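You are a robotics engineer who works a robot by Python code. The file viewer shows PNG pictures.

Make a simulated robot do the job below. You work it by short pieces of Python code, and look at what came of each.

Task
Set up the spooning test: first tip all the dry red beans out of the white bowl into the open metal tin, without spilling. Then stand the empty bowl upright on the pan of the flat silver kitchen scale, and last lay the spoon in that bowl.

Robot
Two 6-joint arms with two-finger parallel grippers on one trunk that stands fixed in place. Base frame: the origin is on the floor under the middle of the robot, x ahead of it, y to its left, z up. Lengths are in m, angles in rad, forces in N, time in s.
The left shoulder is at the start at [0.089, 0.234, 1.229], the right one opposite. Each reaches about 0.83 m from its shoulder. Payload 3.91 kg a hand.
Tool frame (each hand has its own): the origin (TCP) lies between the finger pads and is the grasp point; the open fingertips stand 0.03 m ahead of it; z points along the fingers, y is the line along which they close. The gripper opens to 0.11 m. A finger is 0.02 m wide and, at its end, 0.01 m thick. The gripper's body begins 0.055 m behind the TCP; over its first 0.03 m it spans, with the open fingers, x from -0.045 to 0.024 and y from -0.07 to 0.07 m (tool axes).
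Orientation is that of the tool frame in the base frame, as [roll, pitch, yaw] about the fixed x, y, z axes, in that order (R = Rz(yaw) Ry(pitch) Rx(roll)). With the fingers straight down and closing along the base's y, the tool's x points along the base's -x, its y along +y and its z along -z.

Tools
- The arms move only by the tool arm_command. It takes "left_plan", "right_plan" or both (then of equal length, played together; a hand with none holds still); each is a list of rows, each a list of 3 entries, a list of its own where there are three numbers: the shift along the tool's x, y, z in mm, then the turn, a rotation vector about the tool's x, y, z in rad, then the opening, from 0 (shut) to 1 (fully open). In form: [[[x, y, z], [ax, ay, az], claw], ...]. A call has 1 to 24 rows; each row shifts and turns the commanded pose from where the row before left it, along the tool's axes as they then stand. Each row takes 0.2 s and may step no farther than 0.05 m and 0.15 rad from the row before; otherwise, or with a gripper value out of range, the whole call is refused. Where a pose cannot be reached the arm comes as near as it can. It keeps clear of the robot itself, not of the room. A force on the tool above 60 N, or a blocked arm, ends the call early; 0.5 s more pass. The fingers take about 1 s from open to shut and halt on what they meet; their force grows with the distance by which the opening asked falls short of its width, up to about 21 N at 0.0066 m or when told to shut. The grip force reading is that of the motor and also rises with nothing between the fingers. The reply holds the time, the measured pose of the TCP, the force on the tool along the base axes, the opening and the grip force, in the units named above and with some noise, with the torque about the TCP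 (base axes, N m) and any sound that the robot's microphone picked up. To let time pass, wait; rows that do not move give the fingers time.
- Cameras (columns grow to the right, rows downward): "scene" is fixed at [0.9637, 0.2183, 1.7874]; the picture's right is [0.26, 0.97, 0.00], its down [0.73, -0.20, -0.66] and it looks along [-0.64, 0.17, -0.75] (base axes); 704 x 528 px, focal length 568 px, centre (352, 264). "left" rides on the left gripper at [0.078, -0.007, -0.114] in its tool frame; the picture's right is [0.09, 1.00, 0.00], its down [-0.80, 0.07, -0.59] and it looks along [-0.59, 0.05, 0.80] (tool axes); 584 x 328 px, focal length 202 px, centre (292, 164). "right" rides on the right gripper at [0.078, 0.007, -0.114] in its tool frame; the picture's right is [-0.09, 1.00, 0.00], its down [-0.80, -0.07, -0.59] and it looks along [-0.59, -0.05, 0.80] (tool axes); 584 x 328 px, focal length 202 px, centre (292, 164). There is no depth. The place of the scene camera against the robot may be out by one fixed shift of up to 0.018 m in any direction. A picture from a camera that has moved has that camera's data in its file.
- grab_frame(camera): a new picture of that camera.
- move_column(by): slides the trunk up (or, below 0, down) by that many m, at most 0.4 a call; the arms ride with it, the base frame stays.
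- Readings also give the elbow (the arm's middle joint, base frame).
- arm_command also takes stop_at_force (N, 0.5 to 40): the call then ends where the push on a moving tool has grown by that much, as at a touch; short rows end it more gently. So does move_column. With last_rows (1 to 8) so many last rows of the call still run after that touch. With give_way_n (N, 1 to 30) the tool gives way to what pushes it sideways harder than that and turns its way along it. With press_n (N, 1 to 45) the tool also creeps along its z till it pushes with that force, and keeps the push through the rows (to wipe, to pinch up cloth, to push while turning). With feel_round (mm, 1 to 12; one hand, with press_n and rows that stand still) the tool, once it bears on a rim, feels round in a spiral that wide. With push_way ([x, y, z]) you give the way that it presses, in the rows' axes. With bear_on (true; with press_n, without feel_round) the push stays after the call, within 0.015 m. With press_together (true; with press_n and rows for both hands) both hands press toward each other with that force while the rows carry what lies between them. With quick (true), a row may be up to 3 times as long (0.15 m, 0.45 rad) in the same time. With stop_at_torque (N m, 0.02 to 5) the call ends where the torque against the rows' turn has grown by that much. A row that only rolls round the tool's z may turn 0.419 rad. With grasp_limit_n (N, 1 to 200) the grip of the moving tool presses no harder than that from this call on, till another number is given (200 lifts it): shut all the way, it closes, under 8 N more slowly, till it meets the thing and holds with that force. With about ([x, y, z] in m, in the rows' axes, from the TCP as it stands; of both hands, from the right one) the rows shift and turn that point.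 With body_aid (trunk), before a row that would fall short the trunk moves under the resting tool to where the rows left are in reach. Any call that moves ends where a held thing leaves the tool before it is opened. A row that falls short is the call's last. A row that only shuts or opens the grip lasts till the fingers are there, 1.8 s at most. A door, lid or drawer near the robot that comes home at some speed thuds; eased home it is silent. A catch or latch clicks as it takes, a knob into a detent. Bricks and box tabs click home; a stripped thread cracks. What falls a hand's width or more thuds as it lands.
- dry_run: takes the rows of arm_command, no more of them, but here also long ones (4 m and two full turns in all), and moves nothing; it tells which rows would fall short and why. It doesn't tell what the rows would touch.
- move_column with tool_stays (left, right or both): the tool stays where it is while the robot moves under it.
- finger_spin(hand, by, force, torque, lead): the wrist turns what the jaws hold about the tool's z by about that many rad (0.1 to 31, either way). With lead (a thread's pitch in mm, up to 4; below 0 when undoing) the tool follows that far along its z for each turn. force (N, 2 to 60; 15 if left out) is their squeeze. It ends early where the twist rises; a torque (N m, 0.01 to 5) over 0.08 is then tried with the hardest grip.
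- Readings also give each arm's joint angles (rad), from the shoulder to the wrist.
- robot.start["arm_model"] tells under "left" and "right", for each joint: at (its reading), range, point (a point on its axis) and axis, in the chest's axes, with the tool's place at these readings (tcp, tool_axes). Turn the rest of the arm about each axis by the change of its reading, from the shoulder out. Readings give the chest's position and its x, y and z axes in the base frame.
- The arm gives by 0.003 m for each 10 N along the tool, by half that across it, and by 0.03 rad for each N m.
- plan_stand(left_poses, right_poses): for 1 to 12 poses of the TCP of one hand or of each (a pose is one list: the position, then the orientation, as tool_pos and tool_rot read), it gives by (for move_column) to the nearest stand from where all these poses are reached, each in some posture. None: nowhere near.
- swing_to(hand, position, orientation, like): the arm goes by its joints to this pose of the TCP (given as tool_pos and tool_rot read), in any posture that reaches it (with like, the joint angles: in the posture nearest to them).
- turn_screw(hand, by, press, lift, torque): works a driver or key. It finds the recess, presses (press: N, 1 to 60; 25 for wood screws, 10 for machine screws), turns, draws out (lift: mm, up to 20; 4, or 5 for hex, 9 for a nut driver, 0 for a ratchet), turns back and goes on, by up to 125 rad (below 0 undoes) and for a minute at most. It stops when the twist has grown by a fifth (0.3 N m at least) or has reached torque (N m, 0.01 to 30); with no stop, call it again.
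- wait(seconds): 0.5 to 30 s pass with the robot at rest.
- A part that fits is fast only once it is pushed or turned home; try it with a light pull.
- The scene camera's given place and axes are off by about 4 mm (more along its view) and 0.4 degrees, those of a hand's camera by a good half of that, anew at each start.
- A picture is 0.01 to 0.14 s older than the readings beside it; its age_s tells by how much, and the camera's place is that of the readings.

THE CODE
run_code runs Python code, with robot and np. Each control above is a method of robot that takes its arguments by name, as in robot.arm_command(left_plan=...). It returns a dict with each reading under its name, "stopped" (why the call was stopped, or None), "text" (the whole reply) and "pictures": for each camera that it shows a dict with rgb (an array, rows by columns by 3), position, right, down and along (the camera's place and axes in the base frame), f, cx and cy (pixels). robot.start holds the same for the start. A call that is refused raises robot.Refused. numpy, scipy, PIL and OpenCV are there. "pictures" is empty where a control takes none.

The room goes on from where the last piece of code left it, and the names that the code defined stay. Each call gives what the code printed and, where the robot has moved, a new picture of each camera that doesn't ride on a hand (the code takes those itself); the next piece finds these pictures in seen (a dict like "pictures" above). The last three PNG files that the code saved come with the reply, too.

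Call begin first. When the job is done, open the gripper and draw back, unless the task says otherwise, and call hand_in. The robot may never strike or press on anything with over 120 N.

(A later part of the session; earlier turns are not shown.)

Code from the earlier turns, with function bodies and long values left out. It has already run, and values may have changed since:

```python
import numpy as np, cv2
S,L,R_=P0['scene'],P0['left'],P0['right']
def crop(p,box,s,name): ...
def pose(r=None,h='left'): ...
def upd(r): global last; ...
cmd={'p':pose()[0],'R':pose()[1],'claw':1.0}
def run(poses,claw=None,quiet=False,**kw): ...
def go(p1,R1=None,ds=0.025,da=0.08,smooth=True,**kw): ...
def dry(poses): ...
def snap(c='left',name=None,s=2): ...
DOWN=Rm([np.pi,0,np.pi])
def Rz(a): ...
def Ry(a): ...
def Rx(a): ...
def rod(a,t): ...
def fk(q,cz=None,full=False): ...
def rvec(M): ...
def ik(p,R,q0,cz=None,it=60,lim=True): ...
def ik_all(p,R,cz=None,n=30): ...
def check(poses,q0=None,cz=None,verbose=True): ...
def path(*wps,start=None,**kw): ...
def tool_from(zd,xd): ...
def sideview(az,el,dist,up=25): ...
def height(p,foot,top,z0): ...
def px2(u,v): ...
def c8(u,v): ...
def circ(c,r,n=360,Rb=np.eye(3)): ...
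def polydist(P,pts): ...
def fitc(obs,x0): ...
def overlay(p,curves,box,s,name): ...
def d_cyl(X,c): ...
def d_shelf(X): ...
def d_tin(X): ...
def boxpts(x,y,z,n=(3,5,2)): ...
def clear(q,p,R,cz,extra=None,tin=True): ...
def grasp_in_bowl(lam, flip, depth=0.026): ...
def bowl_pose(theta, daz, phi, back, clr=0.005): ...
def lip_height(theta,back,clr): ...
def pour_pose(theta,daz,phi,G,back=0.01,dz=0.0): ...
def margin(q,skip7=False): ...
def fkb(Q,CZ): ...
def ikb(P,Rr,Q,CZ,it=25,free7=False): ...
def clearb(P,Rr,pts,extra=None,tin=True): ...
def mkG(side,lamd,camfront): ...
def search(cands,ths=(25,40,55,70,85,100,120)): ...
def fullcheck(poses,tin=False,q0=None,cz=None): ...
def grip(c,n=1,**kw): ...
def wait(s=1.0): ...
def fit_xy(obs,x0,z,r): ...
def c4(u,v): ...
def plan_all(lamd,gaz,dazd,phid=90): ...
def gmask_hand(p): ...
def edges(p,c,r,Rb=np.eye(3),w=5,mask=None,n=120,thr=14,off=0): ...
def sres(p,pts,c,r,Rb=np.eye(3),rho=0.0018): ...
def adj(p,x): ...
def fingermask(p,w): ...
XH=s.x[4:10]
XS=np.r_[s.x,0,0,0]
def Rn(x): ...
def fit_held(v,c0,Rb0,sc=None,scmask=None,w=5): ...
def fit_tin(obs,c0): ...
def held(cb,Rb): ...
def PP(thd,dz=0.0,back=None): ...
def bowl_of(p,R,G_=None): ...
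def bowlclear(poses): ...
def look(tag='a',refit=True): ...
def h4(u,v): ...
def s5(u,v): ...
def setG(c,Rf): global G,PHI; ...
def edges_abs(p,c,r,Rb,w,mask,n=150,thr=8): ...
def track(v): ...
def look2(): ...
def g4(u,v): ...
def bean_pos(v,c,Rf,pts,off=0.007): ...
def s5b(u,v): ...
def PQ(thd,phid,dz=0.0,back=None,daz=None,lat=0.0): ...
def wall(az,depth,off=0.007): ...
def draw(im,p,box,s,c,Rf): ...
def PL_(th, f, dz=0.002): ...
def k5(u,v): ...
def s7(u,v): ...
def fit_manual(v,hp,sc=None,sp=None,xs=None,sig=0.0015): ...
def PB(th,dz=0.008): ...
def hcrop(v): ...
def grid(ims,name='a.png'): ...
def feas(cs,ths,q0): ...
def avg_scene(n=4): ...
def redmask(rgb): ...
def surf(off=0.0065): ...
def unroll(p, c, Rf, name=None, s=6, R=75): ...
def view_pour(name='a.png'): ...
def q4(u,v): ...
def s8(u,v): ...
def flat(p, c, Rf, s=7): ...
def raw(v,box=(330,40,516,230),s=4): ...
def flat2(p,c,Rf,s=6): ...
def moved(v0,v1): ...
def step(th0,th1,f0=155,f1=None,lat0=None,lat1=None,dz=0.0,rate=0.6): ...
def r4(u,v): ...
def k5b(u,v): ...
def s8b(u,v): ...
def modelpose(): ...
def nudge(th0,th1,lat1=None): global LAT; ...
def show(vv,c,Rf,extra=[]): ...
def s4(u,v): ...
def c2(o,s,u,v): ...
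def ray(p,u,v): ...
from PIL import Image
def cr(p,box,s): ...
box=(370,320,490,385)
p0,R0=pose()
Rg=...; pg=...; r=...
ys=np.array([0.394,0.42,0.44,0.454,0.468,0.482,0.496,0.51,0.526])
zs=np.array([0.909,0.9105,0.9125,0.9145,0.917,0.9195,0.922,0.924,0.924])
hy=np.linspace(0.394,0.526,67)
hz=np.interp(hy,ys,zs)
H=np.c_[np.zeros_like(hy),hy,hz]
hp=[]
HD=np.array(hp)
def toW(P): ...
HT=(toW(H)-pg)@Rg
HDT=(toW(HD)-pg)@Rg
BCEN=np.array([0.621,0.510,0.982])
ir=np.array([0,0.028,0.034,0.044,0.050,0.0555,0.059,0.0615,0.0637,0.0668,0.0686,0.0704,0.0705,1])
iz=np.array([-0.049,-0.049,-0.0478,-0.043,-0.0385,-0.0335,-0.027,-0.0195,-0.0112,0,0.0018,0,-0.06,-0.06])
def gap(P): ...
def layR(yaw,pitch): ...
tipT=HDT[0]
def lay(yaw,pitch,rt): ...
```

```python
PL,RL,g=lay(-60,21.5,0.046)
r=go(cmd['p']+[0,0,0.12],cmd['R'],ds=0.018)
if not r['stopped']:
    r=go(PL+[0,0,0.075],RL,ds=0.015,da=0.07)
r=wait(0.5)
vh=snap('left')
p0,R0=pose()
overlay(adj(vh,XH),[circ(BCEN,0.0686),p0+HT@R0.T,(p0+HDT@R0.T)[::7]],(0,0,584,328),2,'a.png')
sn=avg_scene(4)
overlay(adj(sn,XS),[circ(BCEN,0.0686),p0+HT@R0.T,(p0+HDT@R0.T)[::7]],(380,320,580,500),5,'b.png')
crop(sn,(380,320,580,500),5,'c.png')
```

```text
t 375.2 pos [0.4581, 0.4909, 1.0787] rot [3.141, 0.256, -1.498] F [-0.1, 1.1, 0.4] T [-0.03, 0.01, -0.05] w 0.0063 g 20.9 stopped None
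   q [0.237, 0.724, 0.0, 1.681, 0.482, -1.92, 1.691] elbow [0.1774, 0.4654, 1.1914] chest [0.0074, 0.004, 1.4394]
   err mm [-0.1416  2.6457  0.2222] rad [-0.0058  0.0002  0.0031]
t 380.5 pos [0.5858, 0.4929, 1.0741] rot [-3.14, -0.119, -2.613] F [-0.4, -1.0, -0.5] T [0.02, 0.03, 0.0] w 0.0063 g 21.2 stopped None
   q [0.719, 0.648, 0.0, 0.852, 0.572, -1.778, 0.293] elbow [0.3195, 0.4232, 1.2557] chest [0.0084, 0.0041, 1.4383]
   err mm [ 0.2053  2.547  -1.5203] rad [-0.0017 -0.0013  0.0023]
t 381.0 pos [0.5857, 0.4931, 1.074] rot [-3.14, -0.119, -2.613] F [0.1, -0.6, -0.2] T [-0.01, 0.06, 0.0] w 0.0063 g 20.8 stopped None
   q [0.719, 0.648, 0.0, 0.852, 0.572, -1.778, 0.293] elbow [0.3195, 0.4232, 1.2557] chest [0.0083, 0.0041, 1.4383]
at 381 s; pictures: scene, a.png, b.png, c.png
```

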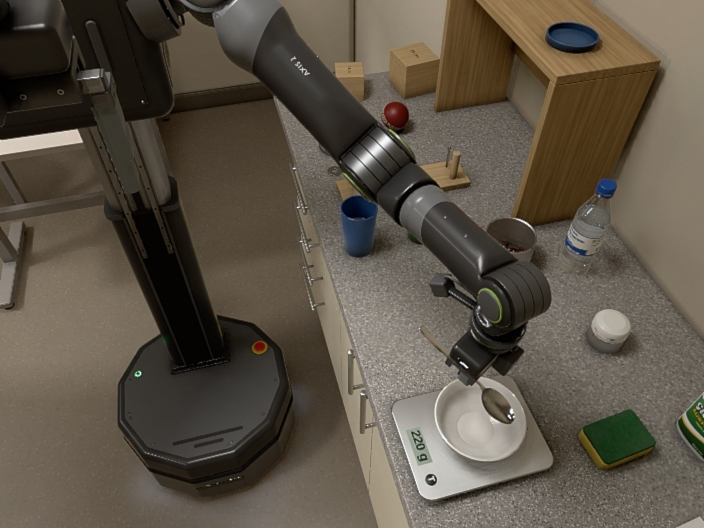

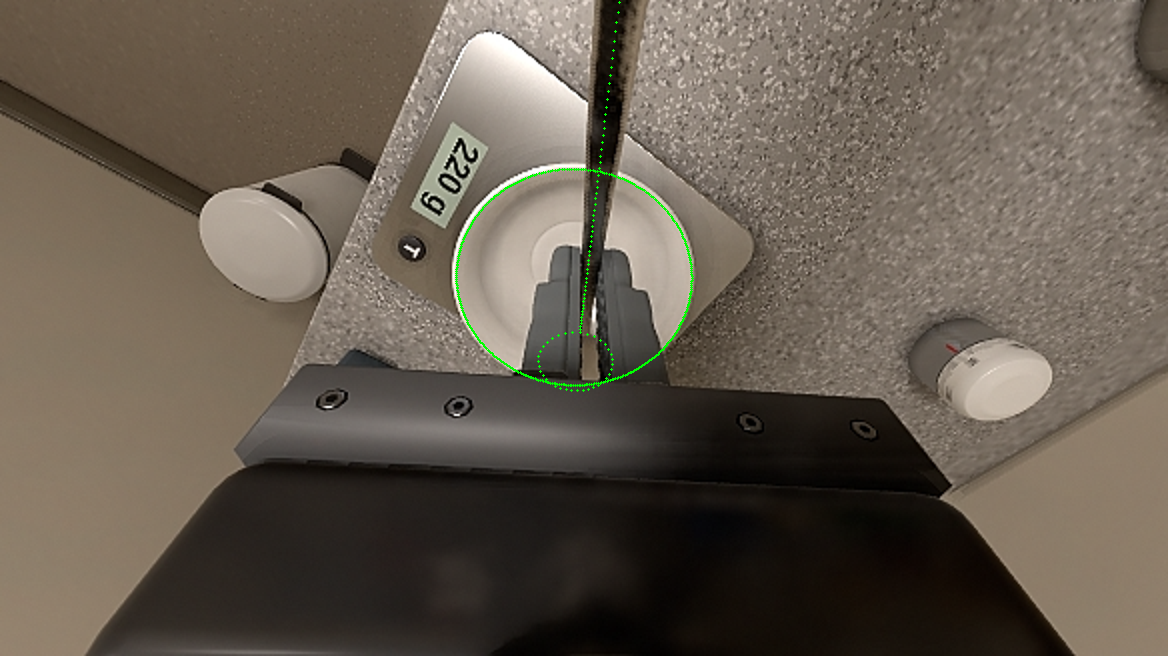

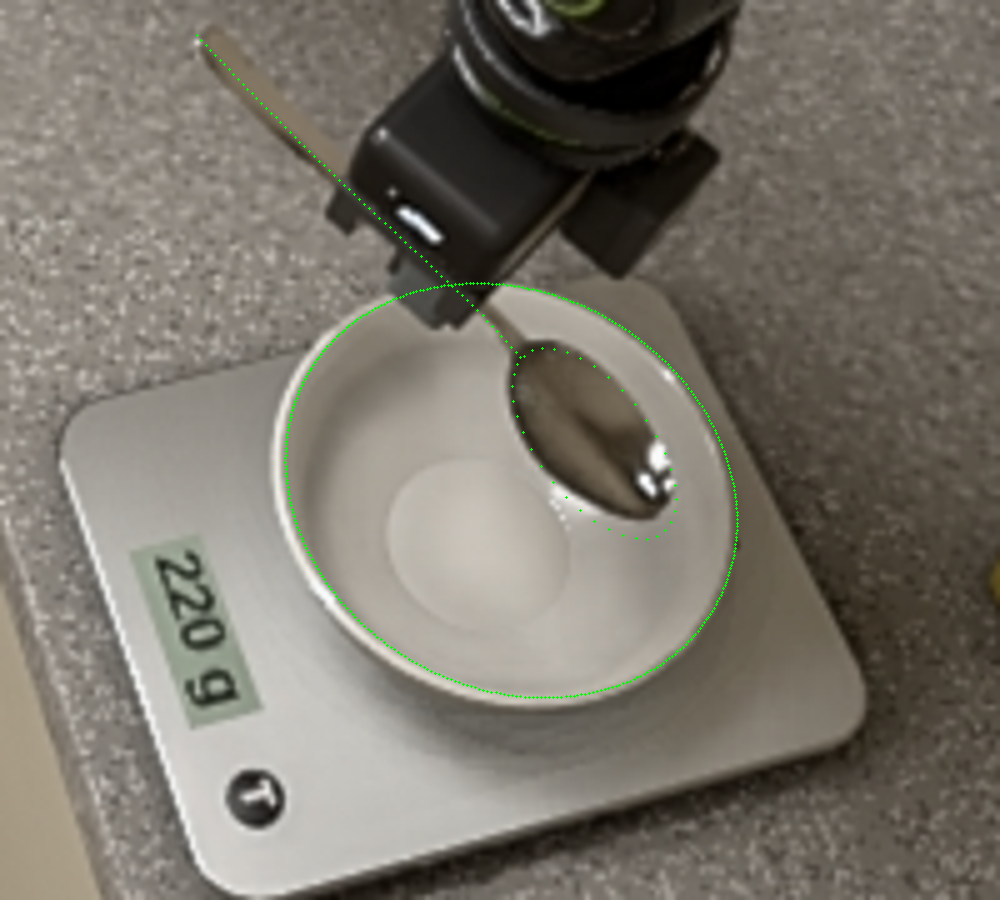

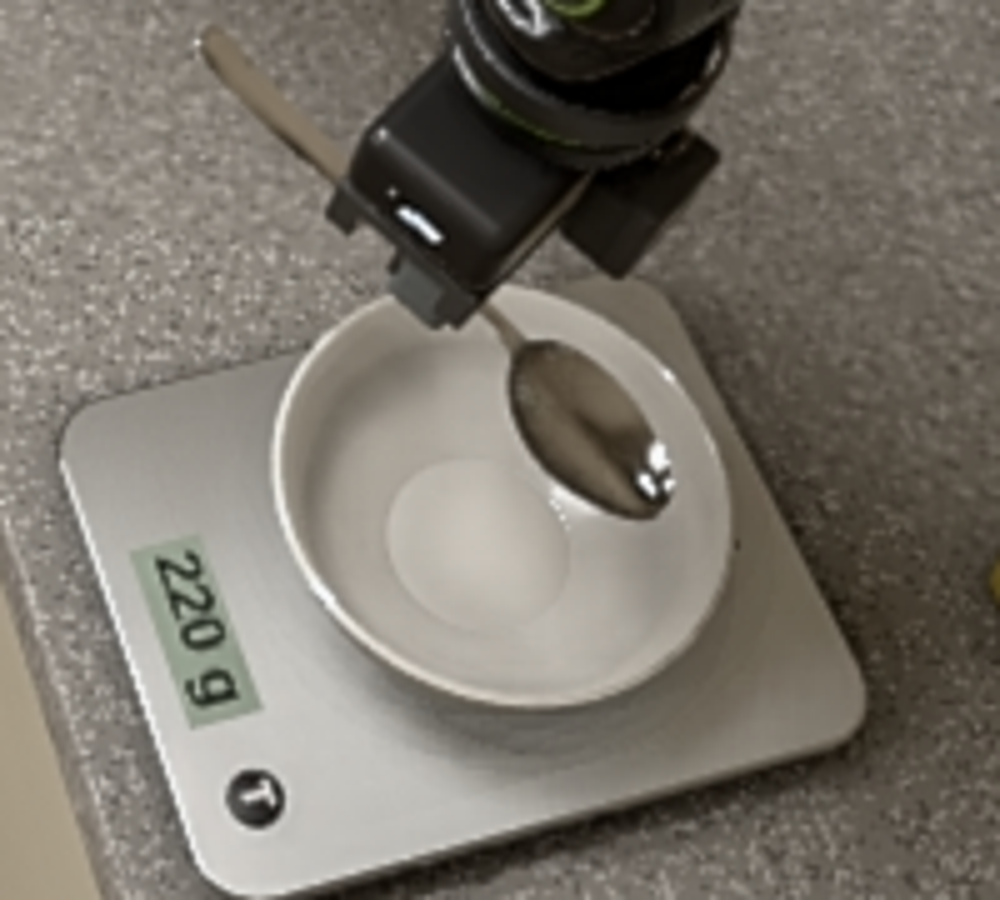

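```python
r=go(PL+[0,-0.001,0.008],RL,ds=0.008,stop_at_force=2.5)
r=wait(0.5)
vh=snap('left')
p0,R0=pose()
overlay(adj(vh,XH),[circ(BCEN,0.0686)],(0,0,584,328),2,'a.png')
sn=avg_scene(4)
crop(sn,(380,320,580,500),5,'b.png')
crop(S,(380,320,580,500),5,'c.png')
print(gap(p0+HT@R0.T).min(),gap(p0+HDT@R0.T).min())
```

```text
t 385.1 pos [0.5863, 0.4899, 1.0067] rot [-3.14, -0.119, -2.613] F [0.1, 0.5, -1.3] T [-0.02, 0.05, -0.01] w 0.0063 g 21.3 stopped None
   q [0.74, 0.585, 0.0, 0.62, 0.517, -1.574, 0.22] elbow [0.3311, 0.4022, 1.2509] chest [0.0082, 0.0041, 1.4383]
   err mm [ 0.7053  0.547  -1.9203] rad [-0.0017 -0.0013  0.0023]
t 385.6 pos [0.5864, 0.49, 1.0067] rot [-3.14, -0.119, -2.613] F [-0.9, -0.1, -1.1] T [-0.01, 0.03, -0.01] w 0.0063 g 21.5 stopped None
   q [0.74, 0.585, 0.0, 0.62, 0.517, -1.574, 0.22] elbow [0.3311, 0.4022, 1.2509] chest [0.0083, 0.004, 1.4383]
0.006390396902083634 0.005696441579508882
at 386 s; pictures: scene, a.png, b.png, c.png
```

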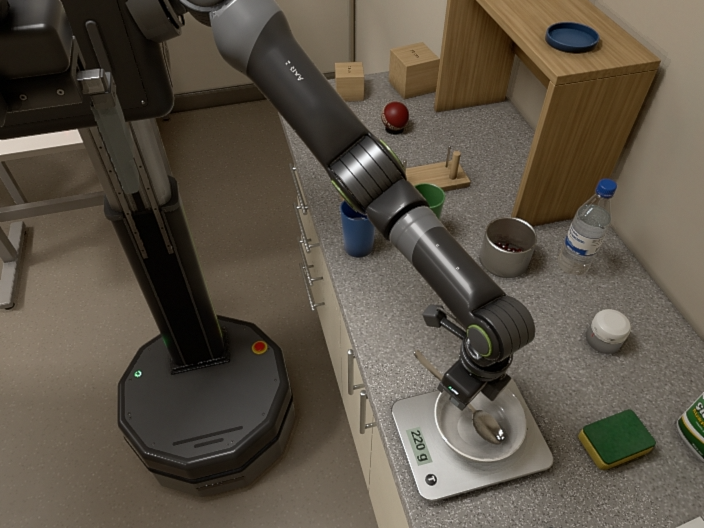

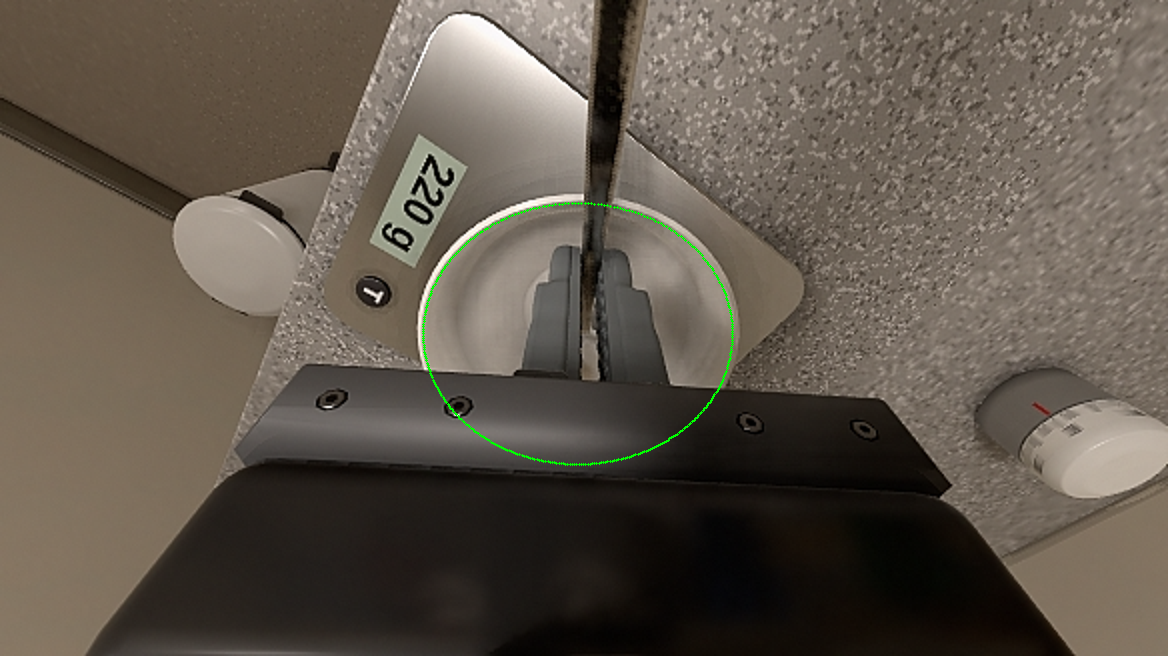

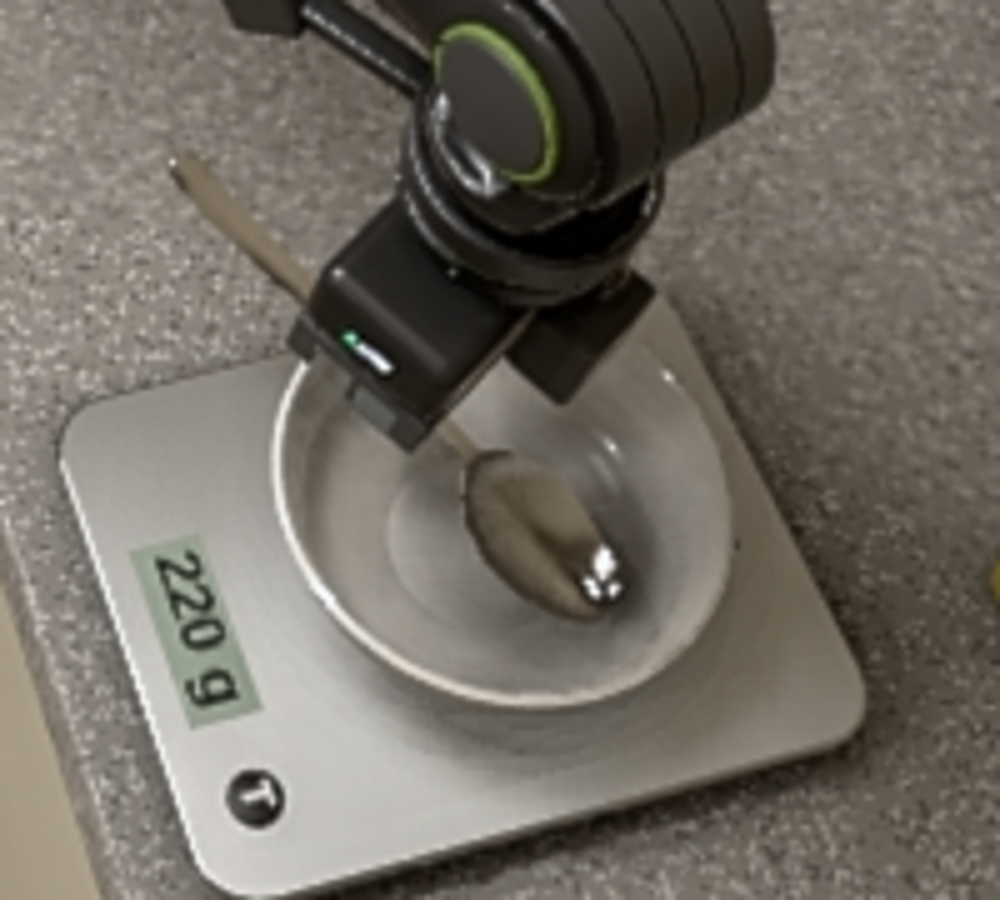

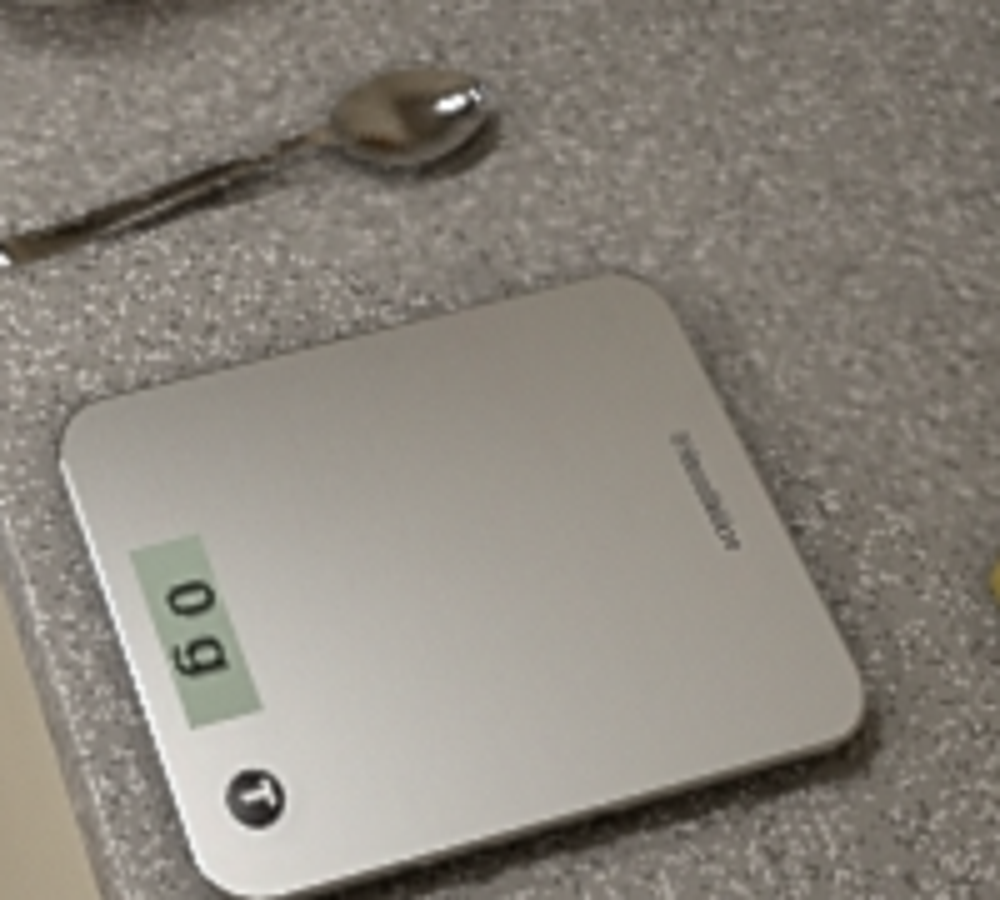

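```python
dbox=(402,424,436,468)
def disp():
    s=snap('scene'); return np.asarray(s['rgb'],float)[dbox[1]:dbox[3],dbox[0]:dbox[2]]
d0=np.mean([disp() for _ in range(3)],0)
DL=Rz(np.radians(-60))@np.array([0,1,0.])
ims=[d0]
r=go(cmd['p']+DL*0.002,cmd['R'],ds=0.002,smooth=False)
for i in range(9):
    r=go(cmd['p']-[0,0,0.0015],cmd['R'],ds=0.002,smooth=False,stop_at_force=3)
    st=r['stopped']
    r=robot.wait(seconds=0.5); upd(r)
    d=disp(); ims.append(d); df=np.abs(d-d0).mean(); mx=(np.abs(d-d0).mean(2)>35).sum()
    print(i,'z',pose()[0],df,mx,r['left_mean force'])
    if st or mx>12: break
im=Image.fromarray(np.clip(np.concatenate([np.rot90(x) for x in ims],0),0,255).astype(np.uint8)); im.resize((im.width*4,im.height*4),Image.BICUBIC).save('a.png')
vh=snap('left','b.png')
sn=avg_scene(4); crop(sn,(380,320,580,500),5,'c.png')
```

```text
t 386.2 pos [0.5878, 0.4919, 1.0076] rot [-3.14, -0.118, -2.613] F [0.2, -0.3, -1.1] T [-0.03, 0.04, 0.0] w 0.0063 g 21.8 stopped None
   q [0.752, 0.585, 0.0, 0.593, 0.513, -1.562, 0.209] elbow [0.3316, 0.4006, 1.2494] chest [0.0083, 0.0041, 1.4383]
   err mm [ 0.4733  1.547  -1.0203] rad [-0.0012 -0.0021  0.0023]
t 386.8 pos [0.5877, 0.4909, 1.0046] rot [-3.14, -0.119, -2.613] F [-0.3, 0.1, -0.1] T [-0.01, 0.05, 0.02] w 0.0063 g 21.1 stopped None
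   q [0.75, 0.583, 0.0, 0.592, 0.513, -1.56, 0.209] elbow [0.3327, 0.3992, 1.2493] chest [0.0082, 0.0041, 1.4383]
   err mm [ 0.3733  0.547  -2.5203] rad [-0.0017 -0.0013  0.0023]
0 z [0.5879 0.4908 1.0049] 0.7090017825311951 0 [0.41, -0.19, -0.26]
t 387.8 pos [0.5871, 0.4911, 1.0061] rot [-3.14, -0.119, -2.611] F [-0.6, 0.1, -0.2] T [-0.01, 0.01, -0.01] w 0.0063 g 20.3 stopped None
   q [0.756, 0.581, 0.0, 0.576, 0.511, -1.552, 0.206] elbow [0.3338, 0.4005, 1.2502] chest [0.0083, 0.004, 1.4383]
   err mm [-0.2267  0.747   0.4797] rad [-0.0017 -0.0013  0.0043]
1 z [0.5871 0.491  1.0061] 0.7041740938799765 0 [0.16, 0.01, -0.36]
t 388.8 pos [0.589, 0.4916, 1.002] rot [-3.14, -0.119, -2.611] F [0.8, -0.4, 0.4] T [-0.02, -0.02, 0.0] w 0.0063 g 21.3 stopped None
   q [0.761, 0.581, 0.0, 0.562, 0.51, -1.543, 0.201] elbow [0.3336, 0.4008, 1.2554] chest [0.0083, 0.004, 1.4383]
   err mm [ 1.6733  1.247  -2.1203] rad [-0.0017 -0.0013  0.0043]
2 z [0.589  0.4915 1.002 ] 0.7237819370172319 0 [-0.15, -0.18, -0.68]
t 389.8 pos [0.5895, 0.4909, 1.0002] rot [-3.14, -0.119, -2.611] F [-0.1, 0.0, -0.5] T [0.0, -0.03, 0.0] w 0.0063 g 21.1 stopped None
   q [0.763, 0.578, 0.0, 0.555, 0.508, -1.538, 0.199] elbow [0.3344, 0.3952, 1.2533] chest [0.0083, 0.004, 1.4383]
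   err mm [ 2.1733  0.547  -2.4203] rad [-0.0017 -0.0013  0.0043]
3 z [0.5897 0.4908 1.0004] 0.7068478906714206 0 [-0.19, 0.04, -0.66]
t 390.8 pos [0.5878, 0.4909, 1.0001] rot [-3.14, -0.119, -2.611] F [0.2, -0.3, 0.2] T [0.01, -0.01, 0.02] w 0.0063 g 21.3 stopped None
   q [0.763, 0.579, 0.0, 0.55, 0.508, -1.532, 0.195] elbow [0.3344, 0.3952, 1.2533] chest [0.0082, 0.0039, 1.4383]
   err mm [ 0.4733  0.547  -1.0203] rad [-0.0017 -0.0013  0.0043]
4 z [0.5879 0.4909 1.0001] 3.675579322638147 51 [-0.5, -0.09, 0.47]
at 391 s; pictures: scene, a.png, b.png, c.png
```

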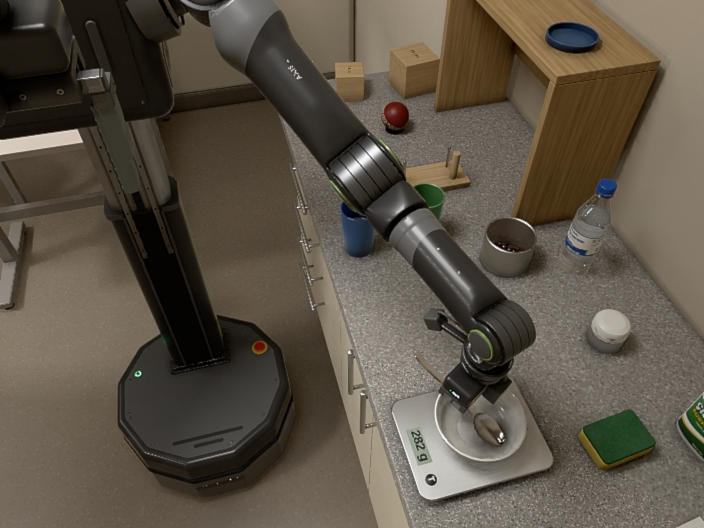

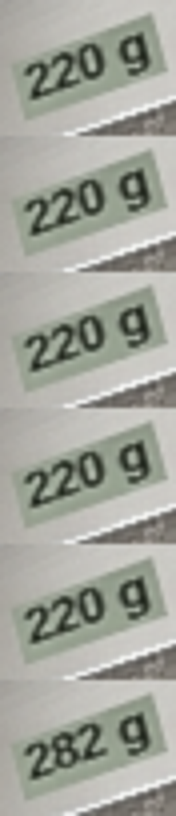

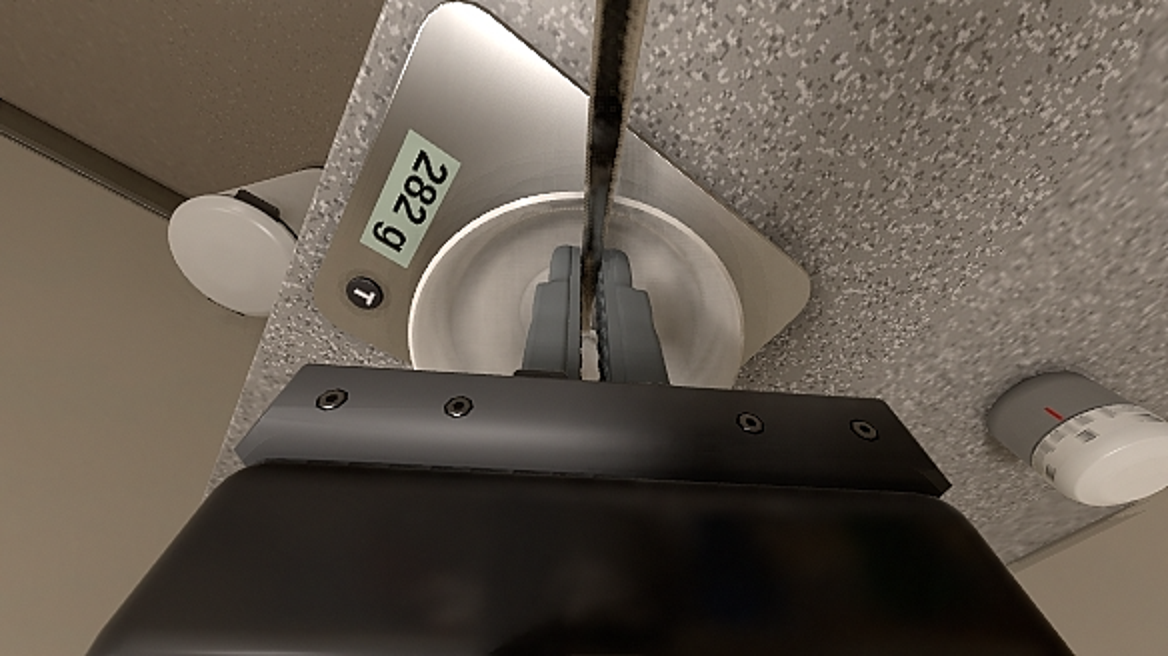

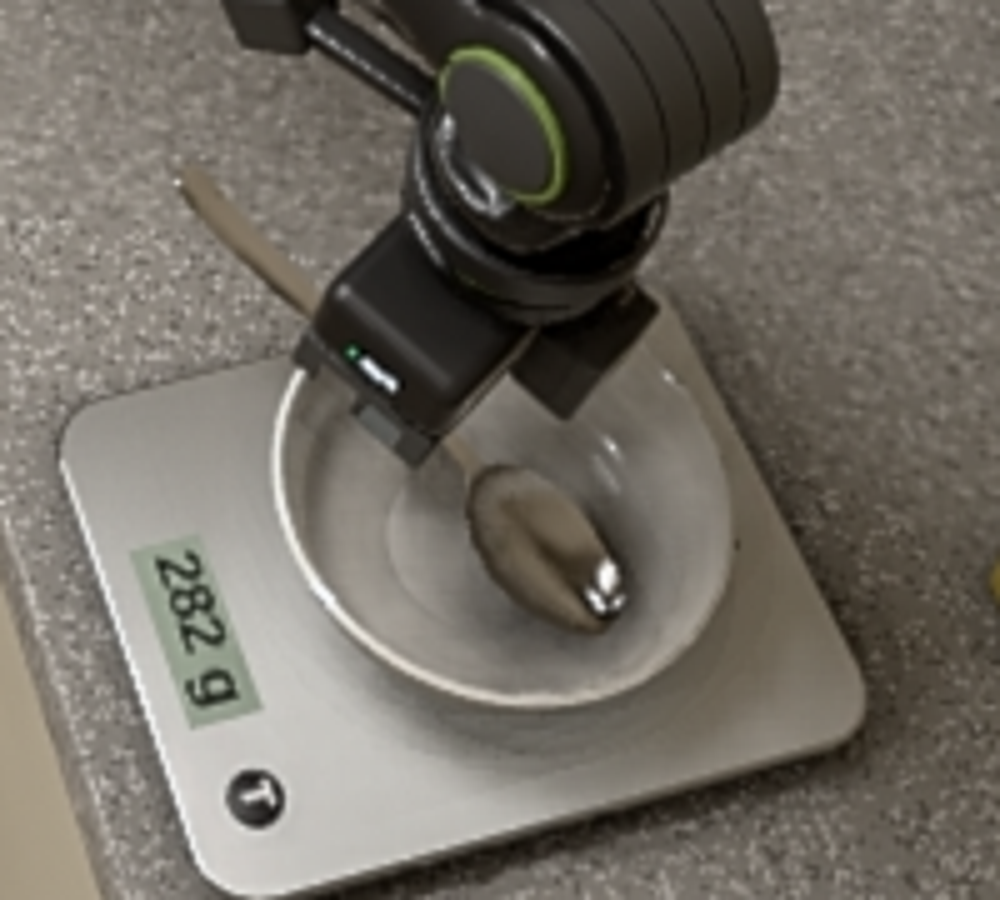

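```python
r=grip(0.09)
r=wait(0.5)
r=grip(0.15)
r=wait(1.0)
vh=snap('left','b.png')
sn=avg_scene(4); crop(sn,(380,320,580,500),5,'c.png')
```

```text
t 392.0 pos [0.589, 0.4909, 0.9999] rot [-3.14, -0.119, -2.611] F [0.6, 0.0, -0.1] T [-0.01, -0.01, -0.02] w 0.0101 g 0.0 stopped None
   q [0.766, 0.578, 0.0, 0.543, 0.506, -1.531, 0.195] elbow [0.335, 0.3996, 1.2562] chest [0.0083, 0.004, 1.4383]
t 392.5 pos [0.5889, 0.4908, 1.0] rot [-3.14, -0.119, -2.613] F [-0.1, -0.2, -0.4] T [0.0, -0.02, 0.03] w 0.0101 g 0.1 stopped None
   q [0.766, 0.578, 0.0, 0.543, 0.506, -1.531, 0.195] elbow [0.3379, 0.3992, 1.2556] chest [0.0082, 0.0039, 1.4383]
t 393.5 pos [0.5889, 0.4911, 1.0] rot [-3.141, -0.121, -2.613] F [0.9, 0.0, 0.0] T [-0.03, 0.02, 0.0] w 0.016 g 0.0 stopped None
   q [0.77, 0.578, 0.0, 0.536, 0.506, -1.531, 0.192] elbow [0.3381, 0.3988, 1.258] chest [0.0082, 0.004, 1.4383]
t 394.5 pos [0.5891, 0.4908, 1.0001] rot [-3.141, -0.123, -2.613] F [-0.3, -0.2, 1.0] T [-0.02, -0.02, 0.01] w 0.016 g 0.0 stopped None
   q [0.77, 0.578, 0.0, 0.536, 0.506, -1.531, 0.192] elbow [0.3381, 0.3988, 1.258] chest [0.0082, 0.0039, 1.4383]
at 395 s; pictures: scene, b.png, c.png
```

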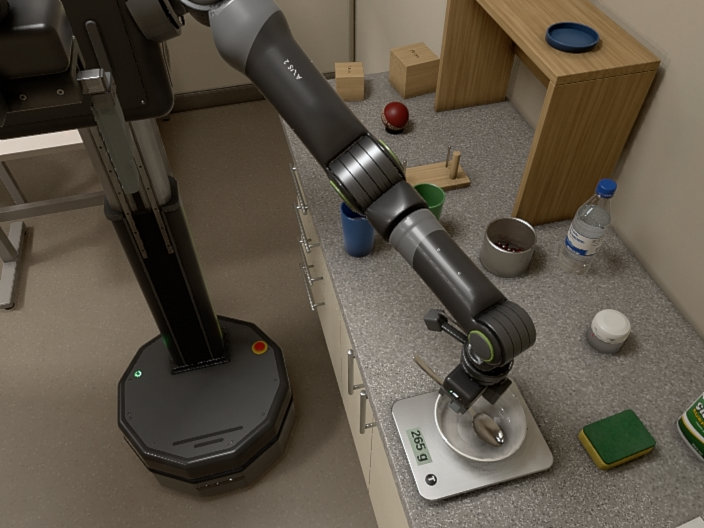

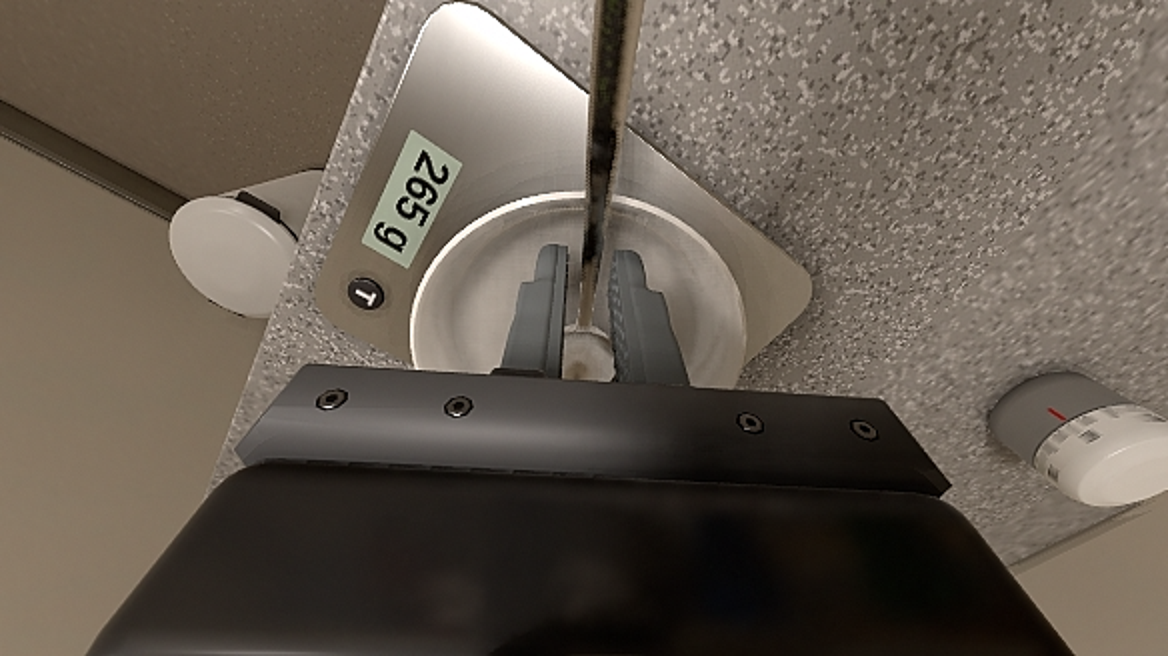

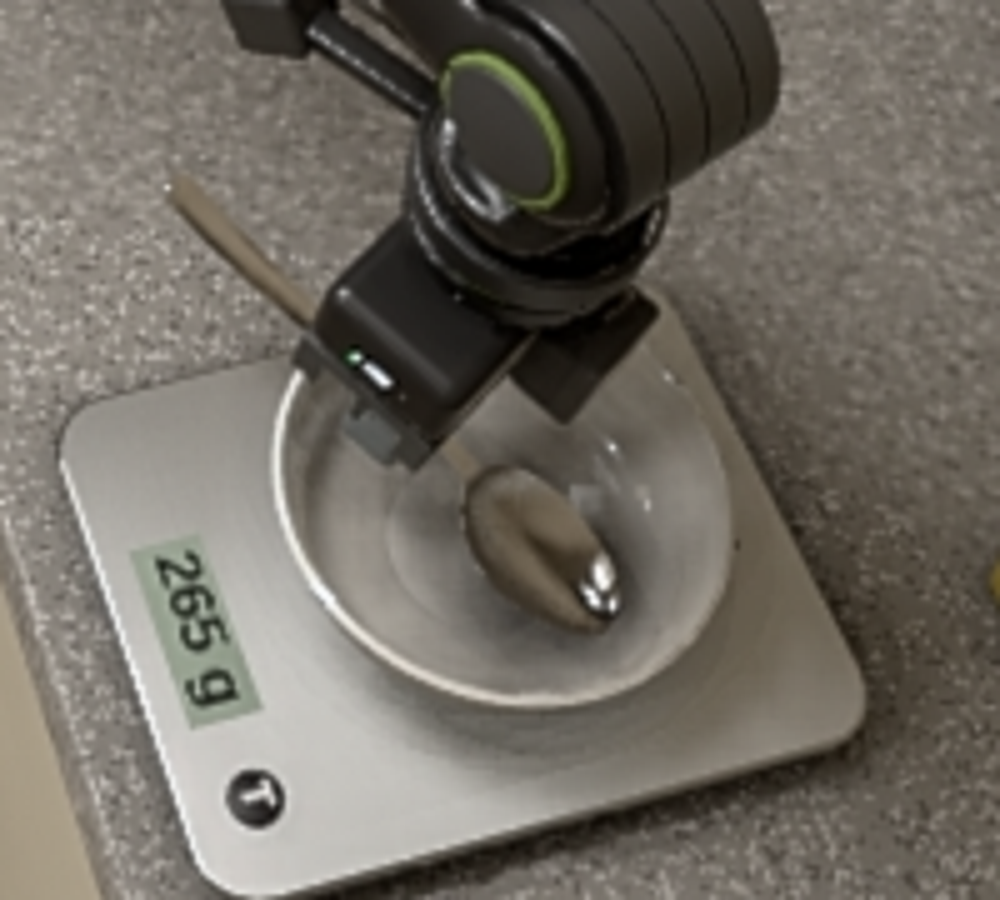

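```python
r=go(cmd['p']+[0,0,0.04],cmd['R'],ds=0.008,stop_at_force=4)
if not r['stopped']:
    r=go(cmd['p']+[-0.01,-0.005,0.08],cmd['R'],ds=0.02)
    r=grip(1.0)
r=wait(2.0)
vh=snap('left','a.png')
sn1=avg_scene(4); crop(sn1,(380,320,580,500),5,'b.png')
```

```text
t 396.8 pos [0.588, 0.4907, 1.0404] rot [-3.141, -0.121, -2.613] F [0.8, 0.2, -0.7] T [-0.02, 0.01, 0.02] w 0.016 g 0.1 stopped None
   q [0.73, 0.614, 0.0, 0.738, 0.541, -1.682, 0.257] elbow [0.3247, 0.4105, 1.251] chest [0.0081, 0.004, 1.4383]
   err mm [ 0.6733  0.347  -0.7203] rad [-0.0018  0.001   0.0022]
t 399.3 pos [0.5784, 0.4855, 1.1213] rot [-3.141, -0.123, -2.613] F [-0.2, -0.2, -0.1] T [-0.01, 0.01, 0.0] w 0.016 g 0.0 stopped None
   q [0.707, 0.689, 0.0, 1.021, 0.632, -1.925, 0.368] elbow [0.3141, 0.4342, 1.2583] chest [0.0082, 0.004, 1.4383]
   err mm [1.0733 0.147  0.1797] rad [-0.0028  0.0027  0.0022]
t 400.9 pos [0.578, 0.4852, 1.1208] rot [-3.138, -0.12, -2.615] F [-0.3, -0.3, -0.2] T [0.01, 0.04, 0.0] w 0.1099 g 0.1 stopped None
   q [0.702, 0.691, 0.0, 1.028, 0.635, -1.922, 0.37] elbow [0.3101, 0.4347, 1.2614] chest [0.0081, 0.0041, 1.4383]
t 402.9 pos [0.5779, 0.4852, 1.1208] rot [-3.138, -0.12, -2.615] F [-0.3, -0.7, -0.1] T [-0.02, -0.02, 0.01] w 0.1099 g 0.0 stopped None
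   q [0.702, 0.691, 0.0, 1.028, 0.635, -1.922, 0.37] elbow [0.3101, 0.4347, 1.2614] chest [0.0081, 0.0041, 1.4383]
at 403 s; pictures: scene, a.png, b.png
```

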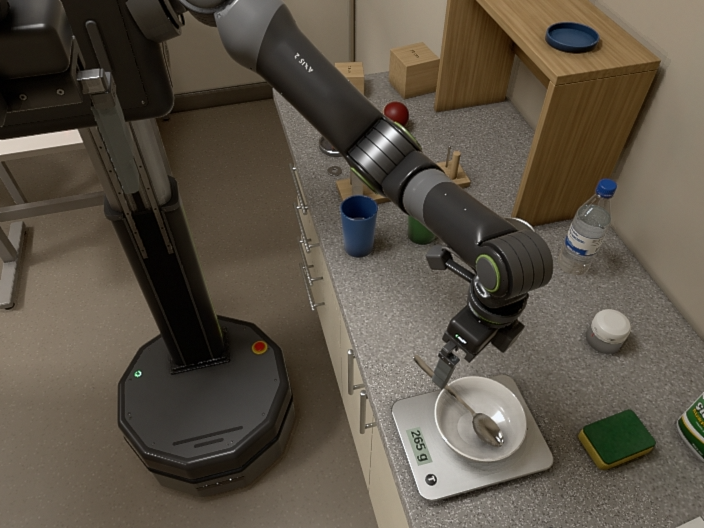

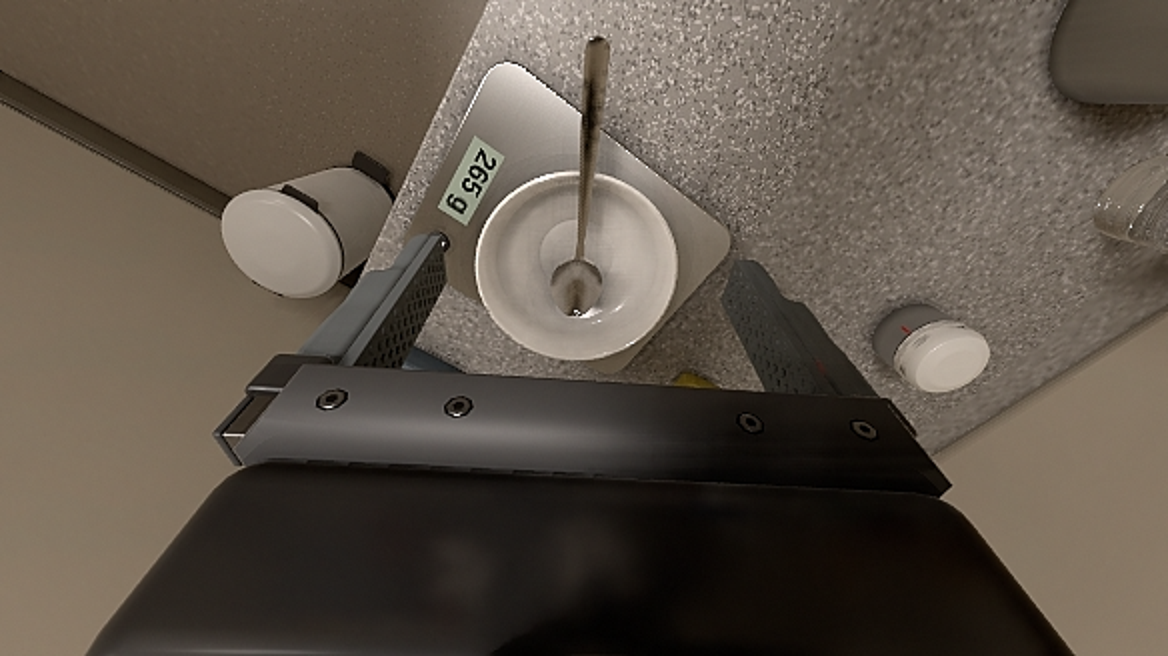

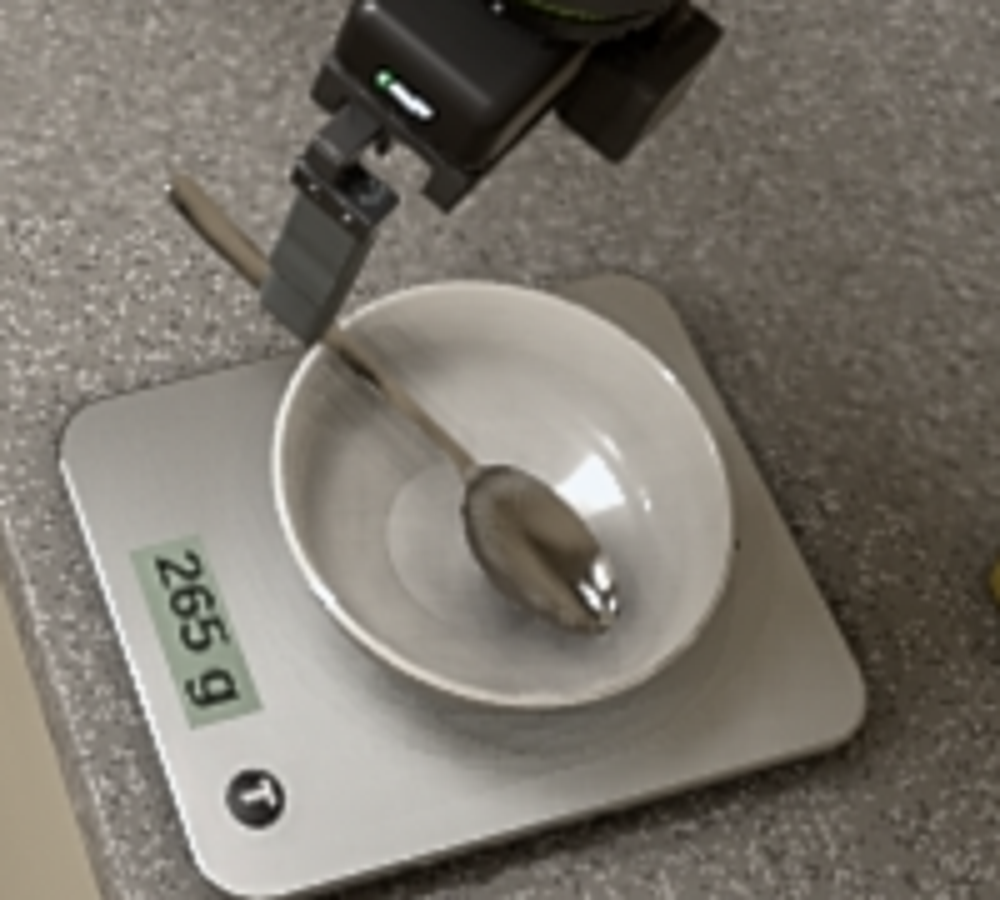

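```python
W=(np.array([0.53,0.33,1.16]),Rz(np.radians(30))@DOWN)
d=dry([W])
if 'every row' in d['text']:
    r=go(*W,ds=0.02)
r=wait(10)
sn2=avg_scene(8)
s0=robot.start['pictures']['scene']
crop(sn2,(250,0,704,528),2,'a.png')
crop(s0,(250,0,704,528),2,'b.png')
a=cr(sn1,(380,320,580,500),4); b=cr(sn2,(380,320,580,500),4)
im=Image.new('RGB',(a.width*2,a.height)); im.paste(a,(0,0)); im.paste(b,(a.width,0)); im.save('c.png')
```

```text
left hand would fall short: row 1 (row 1: joint 5 at its end (1 is at the shoulder); short by 0.112 m and 0.07 rad; no clear posture reaches the last pose from here; it does with the tool turned by [-0.227, -0.14, 0.0] rad about the base axes; with body_aid the robot looks for a place from which the rows are in reach)
t 412.9 pos [0.5779, 0.4853, 1.1208] rot [-3.138, -0.12, -2.615] F [-1.0, 0.1, 0.4] T [-0.04, 0.01, -0.04] w 0.1099 g 0.2 stopped None
   q [0.702, 0.691, 0.0, 1.028, 0.635, -1.922, 0.37] elbow [0.3101, 0.4347, 1.2614] chest [0.0081, 0.0041, 1.4383]
at 413 s; pictures: scene, a.png, b.png, c.png
```

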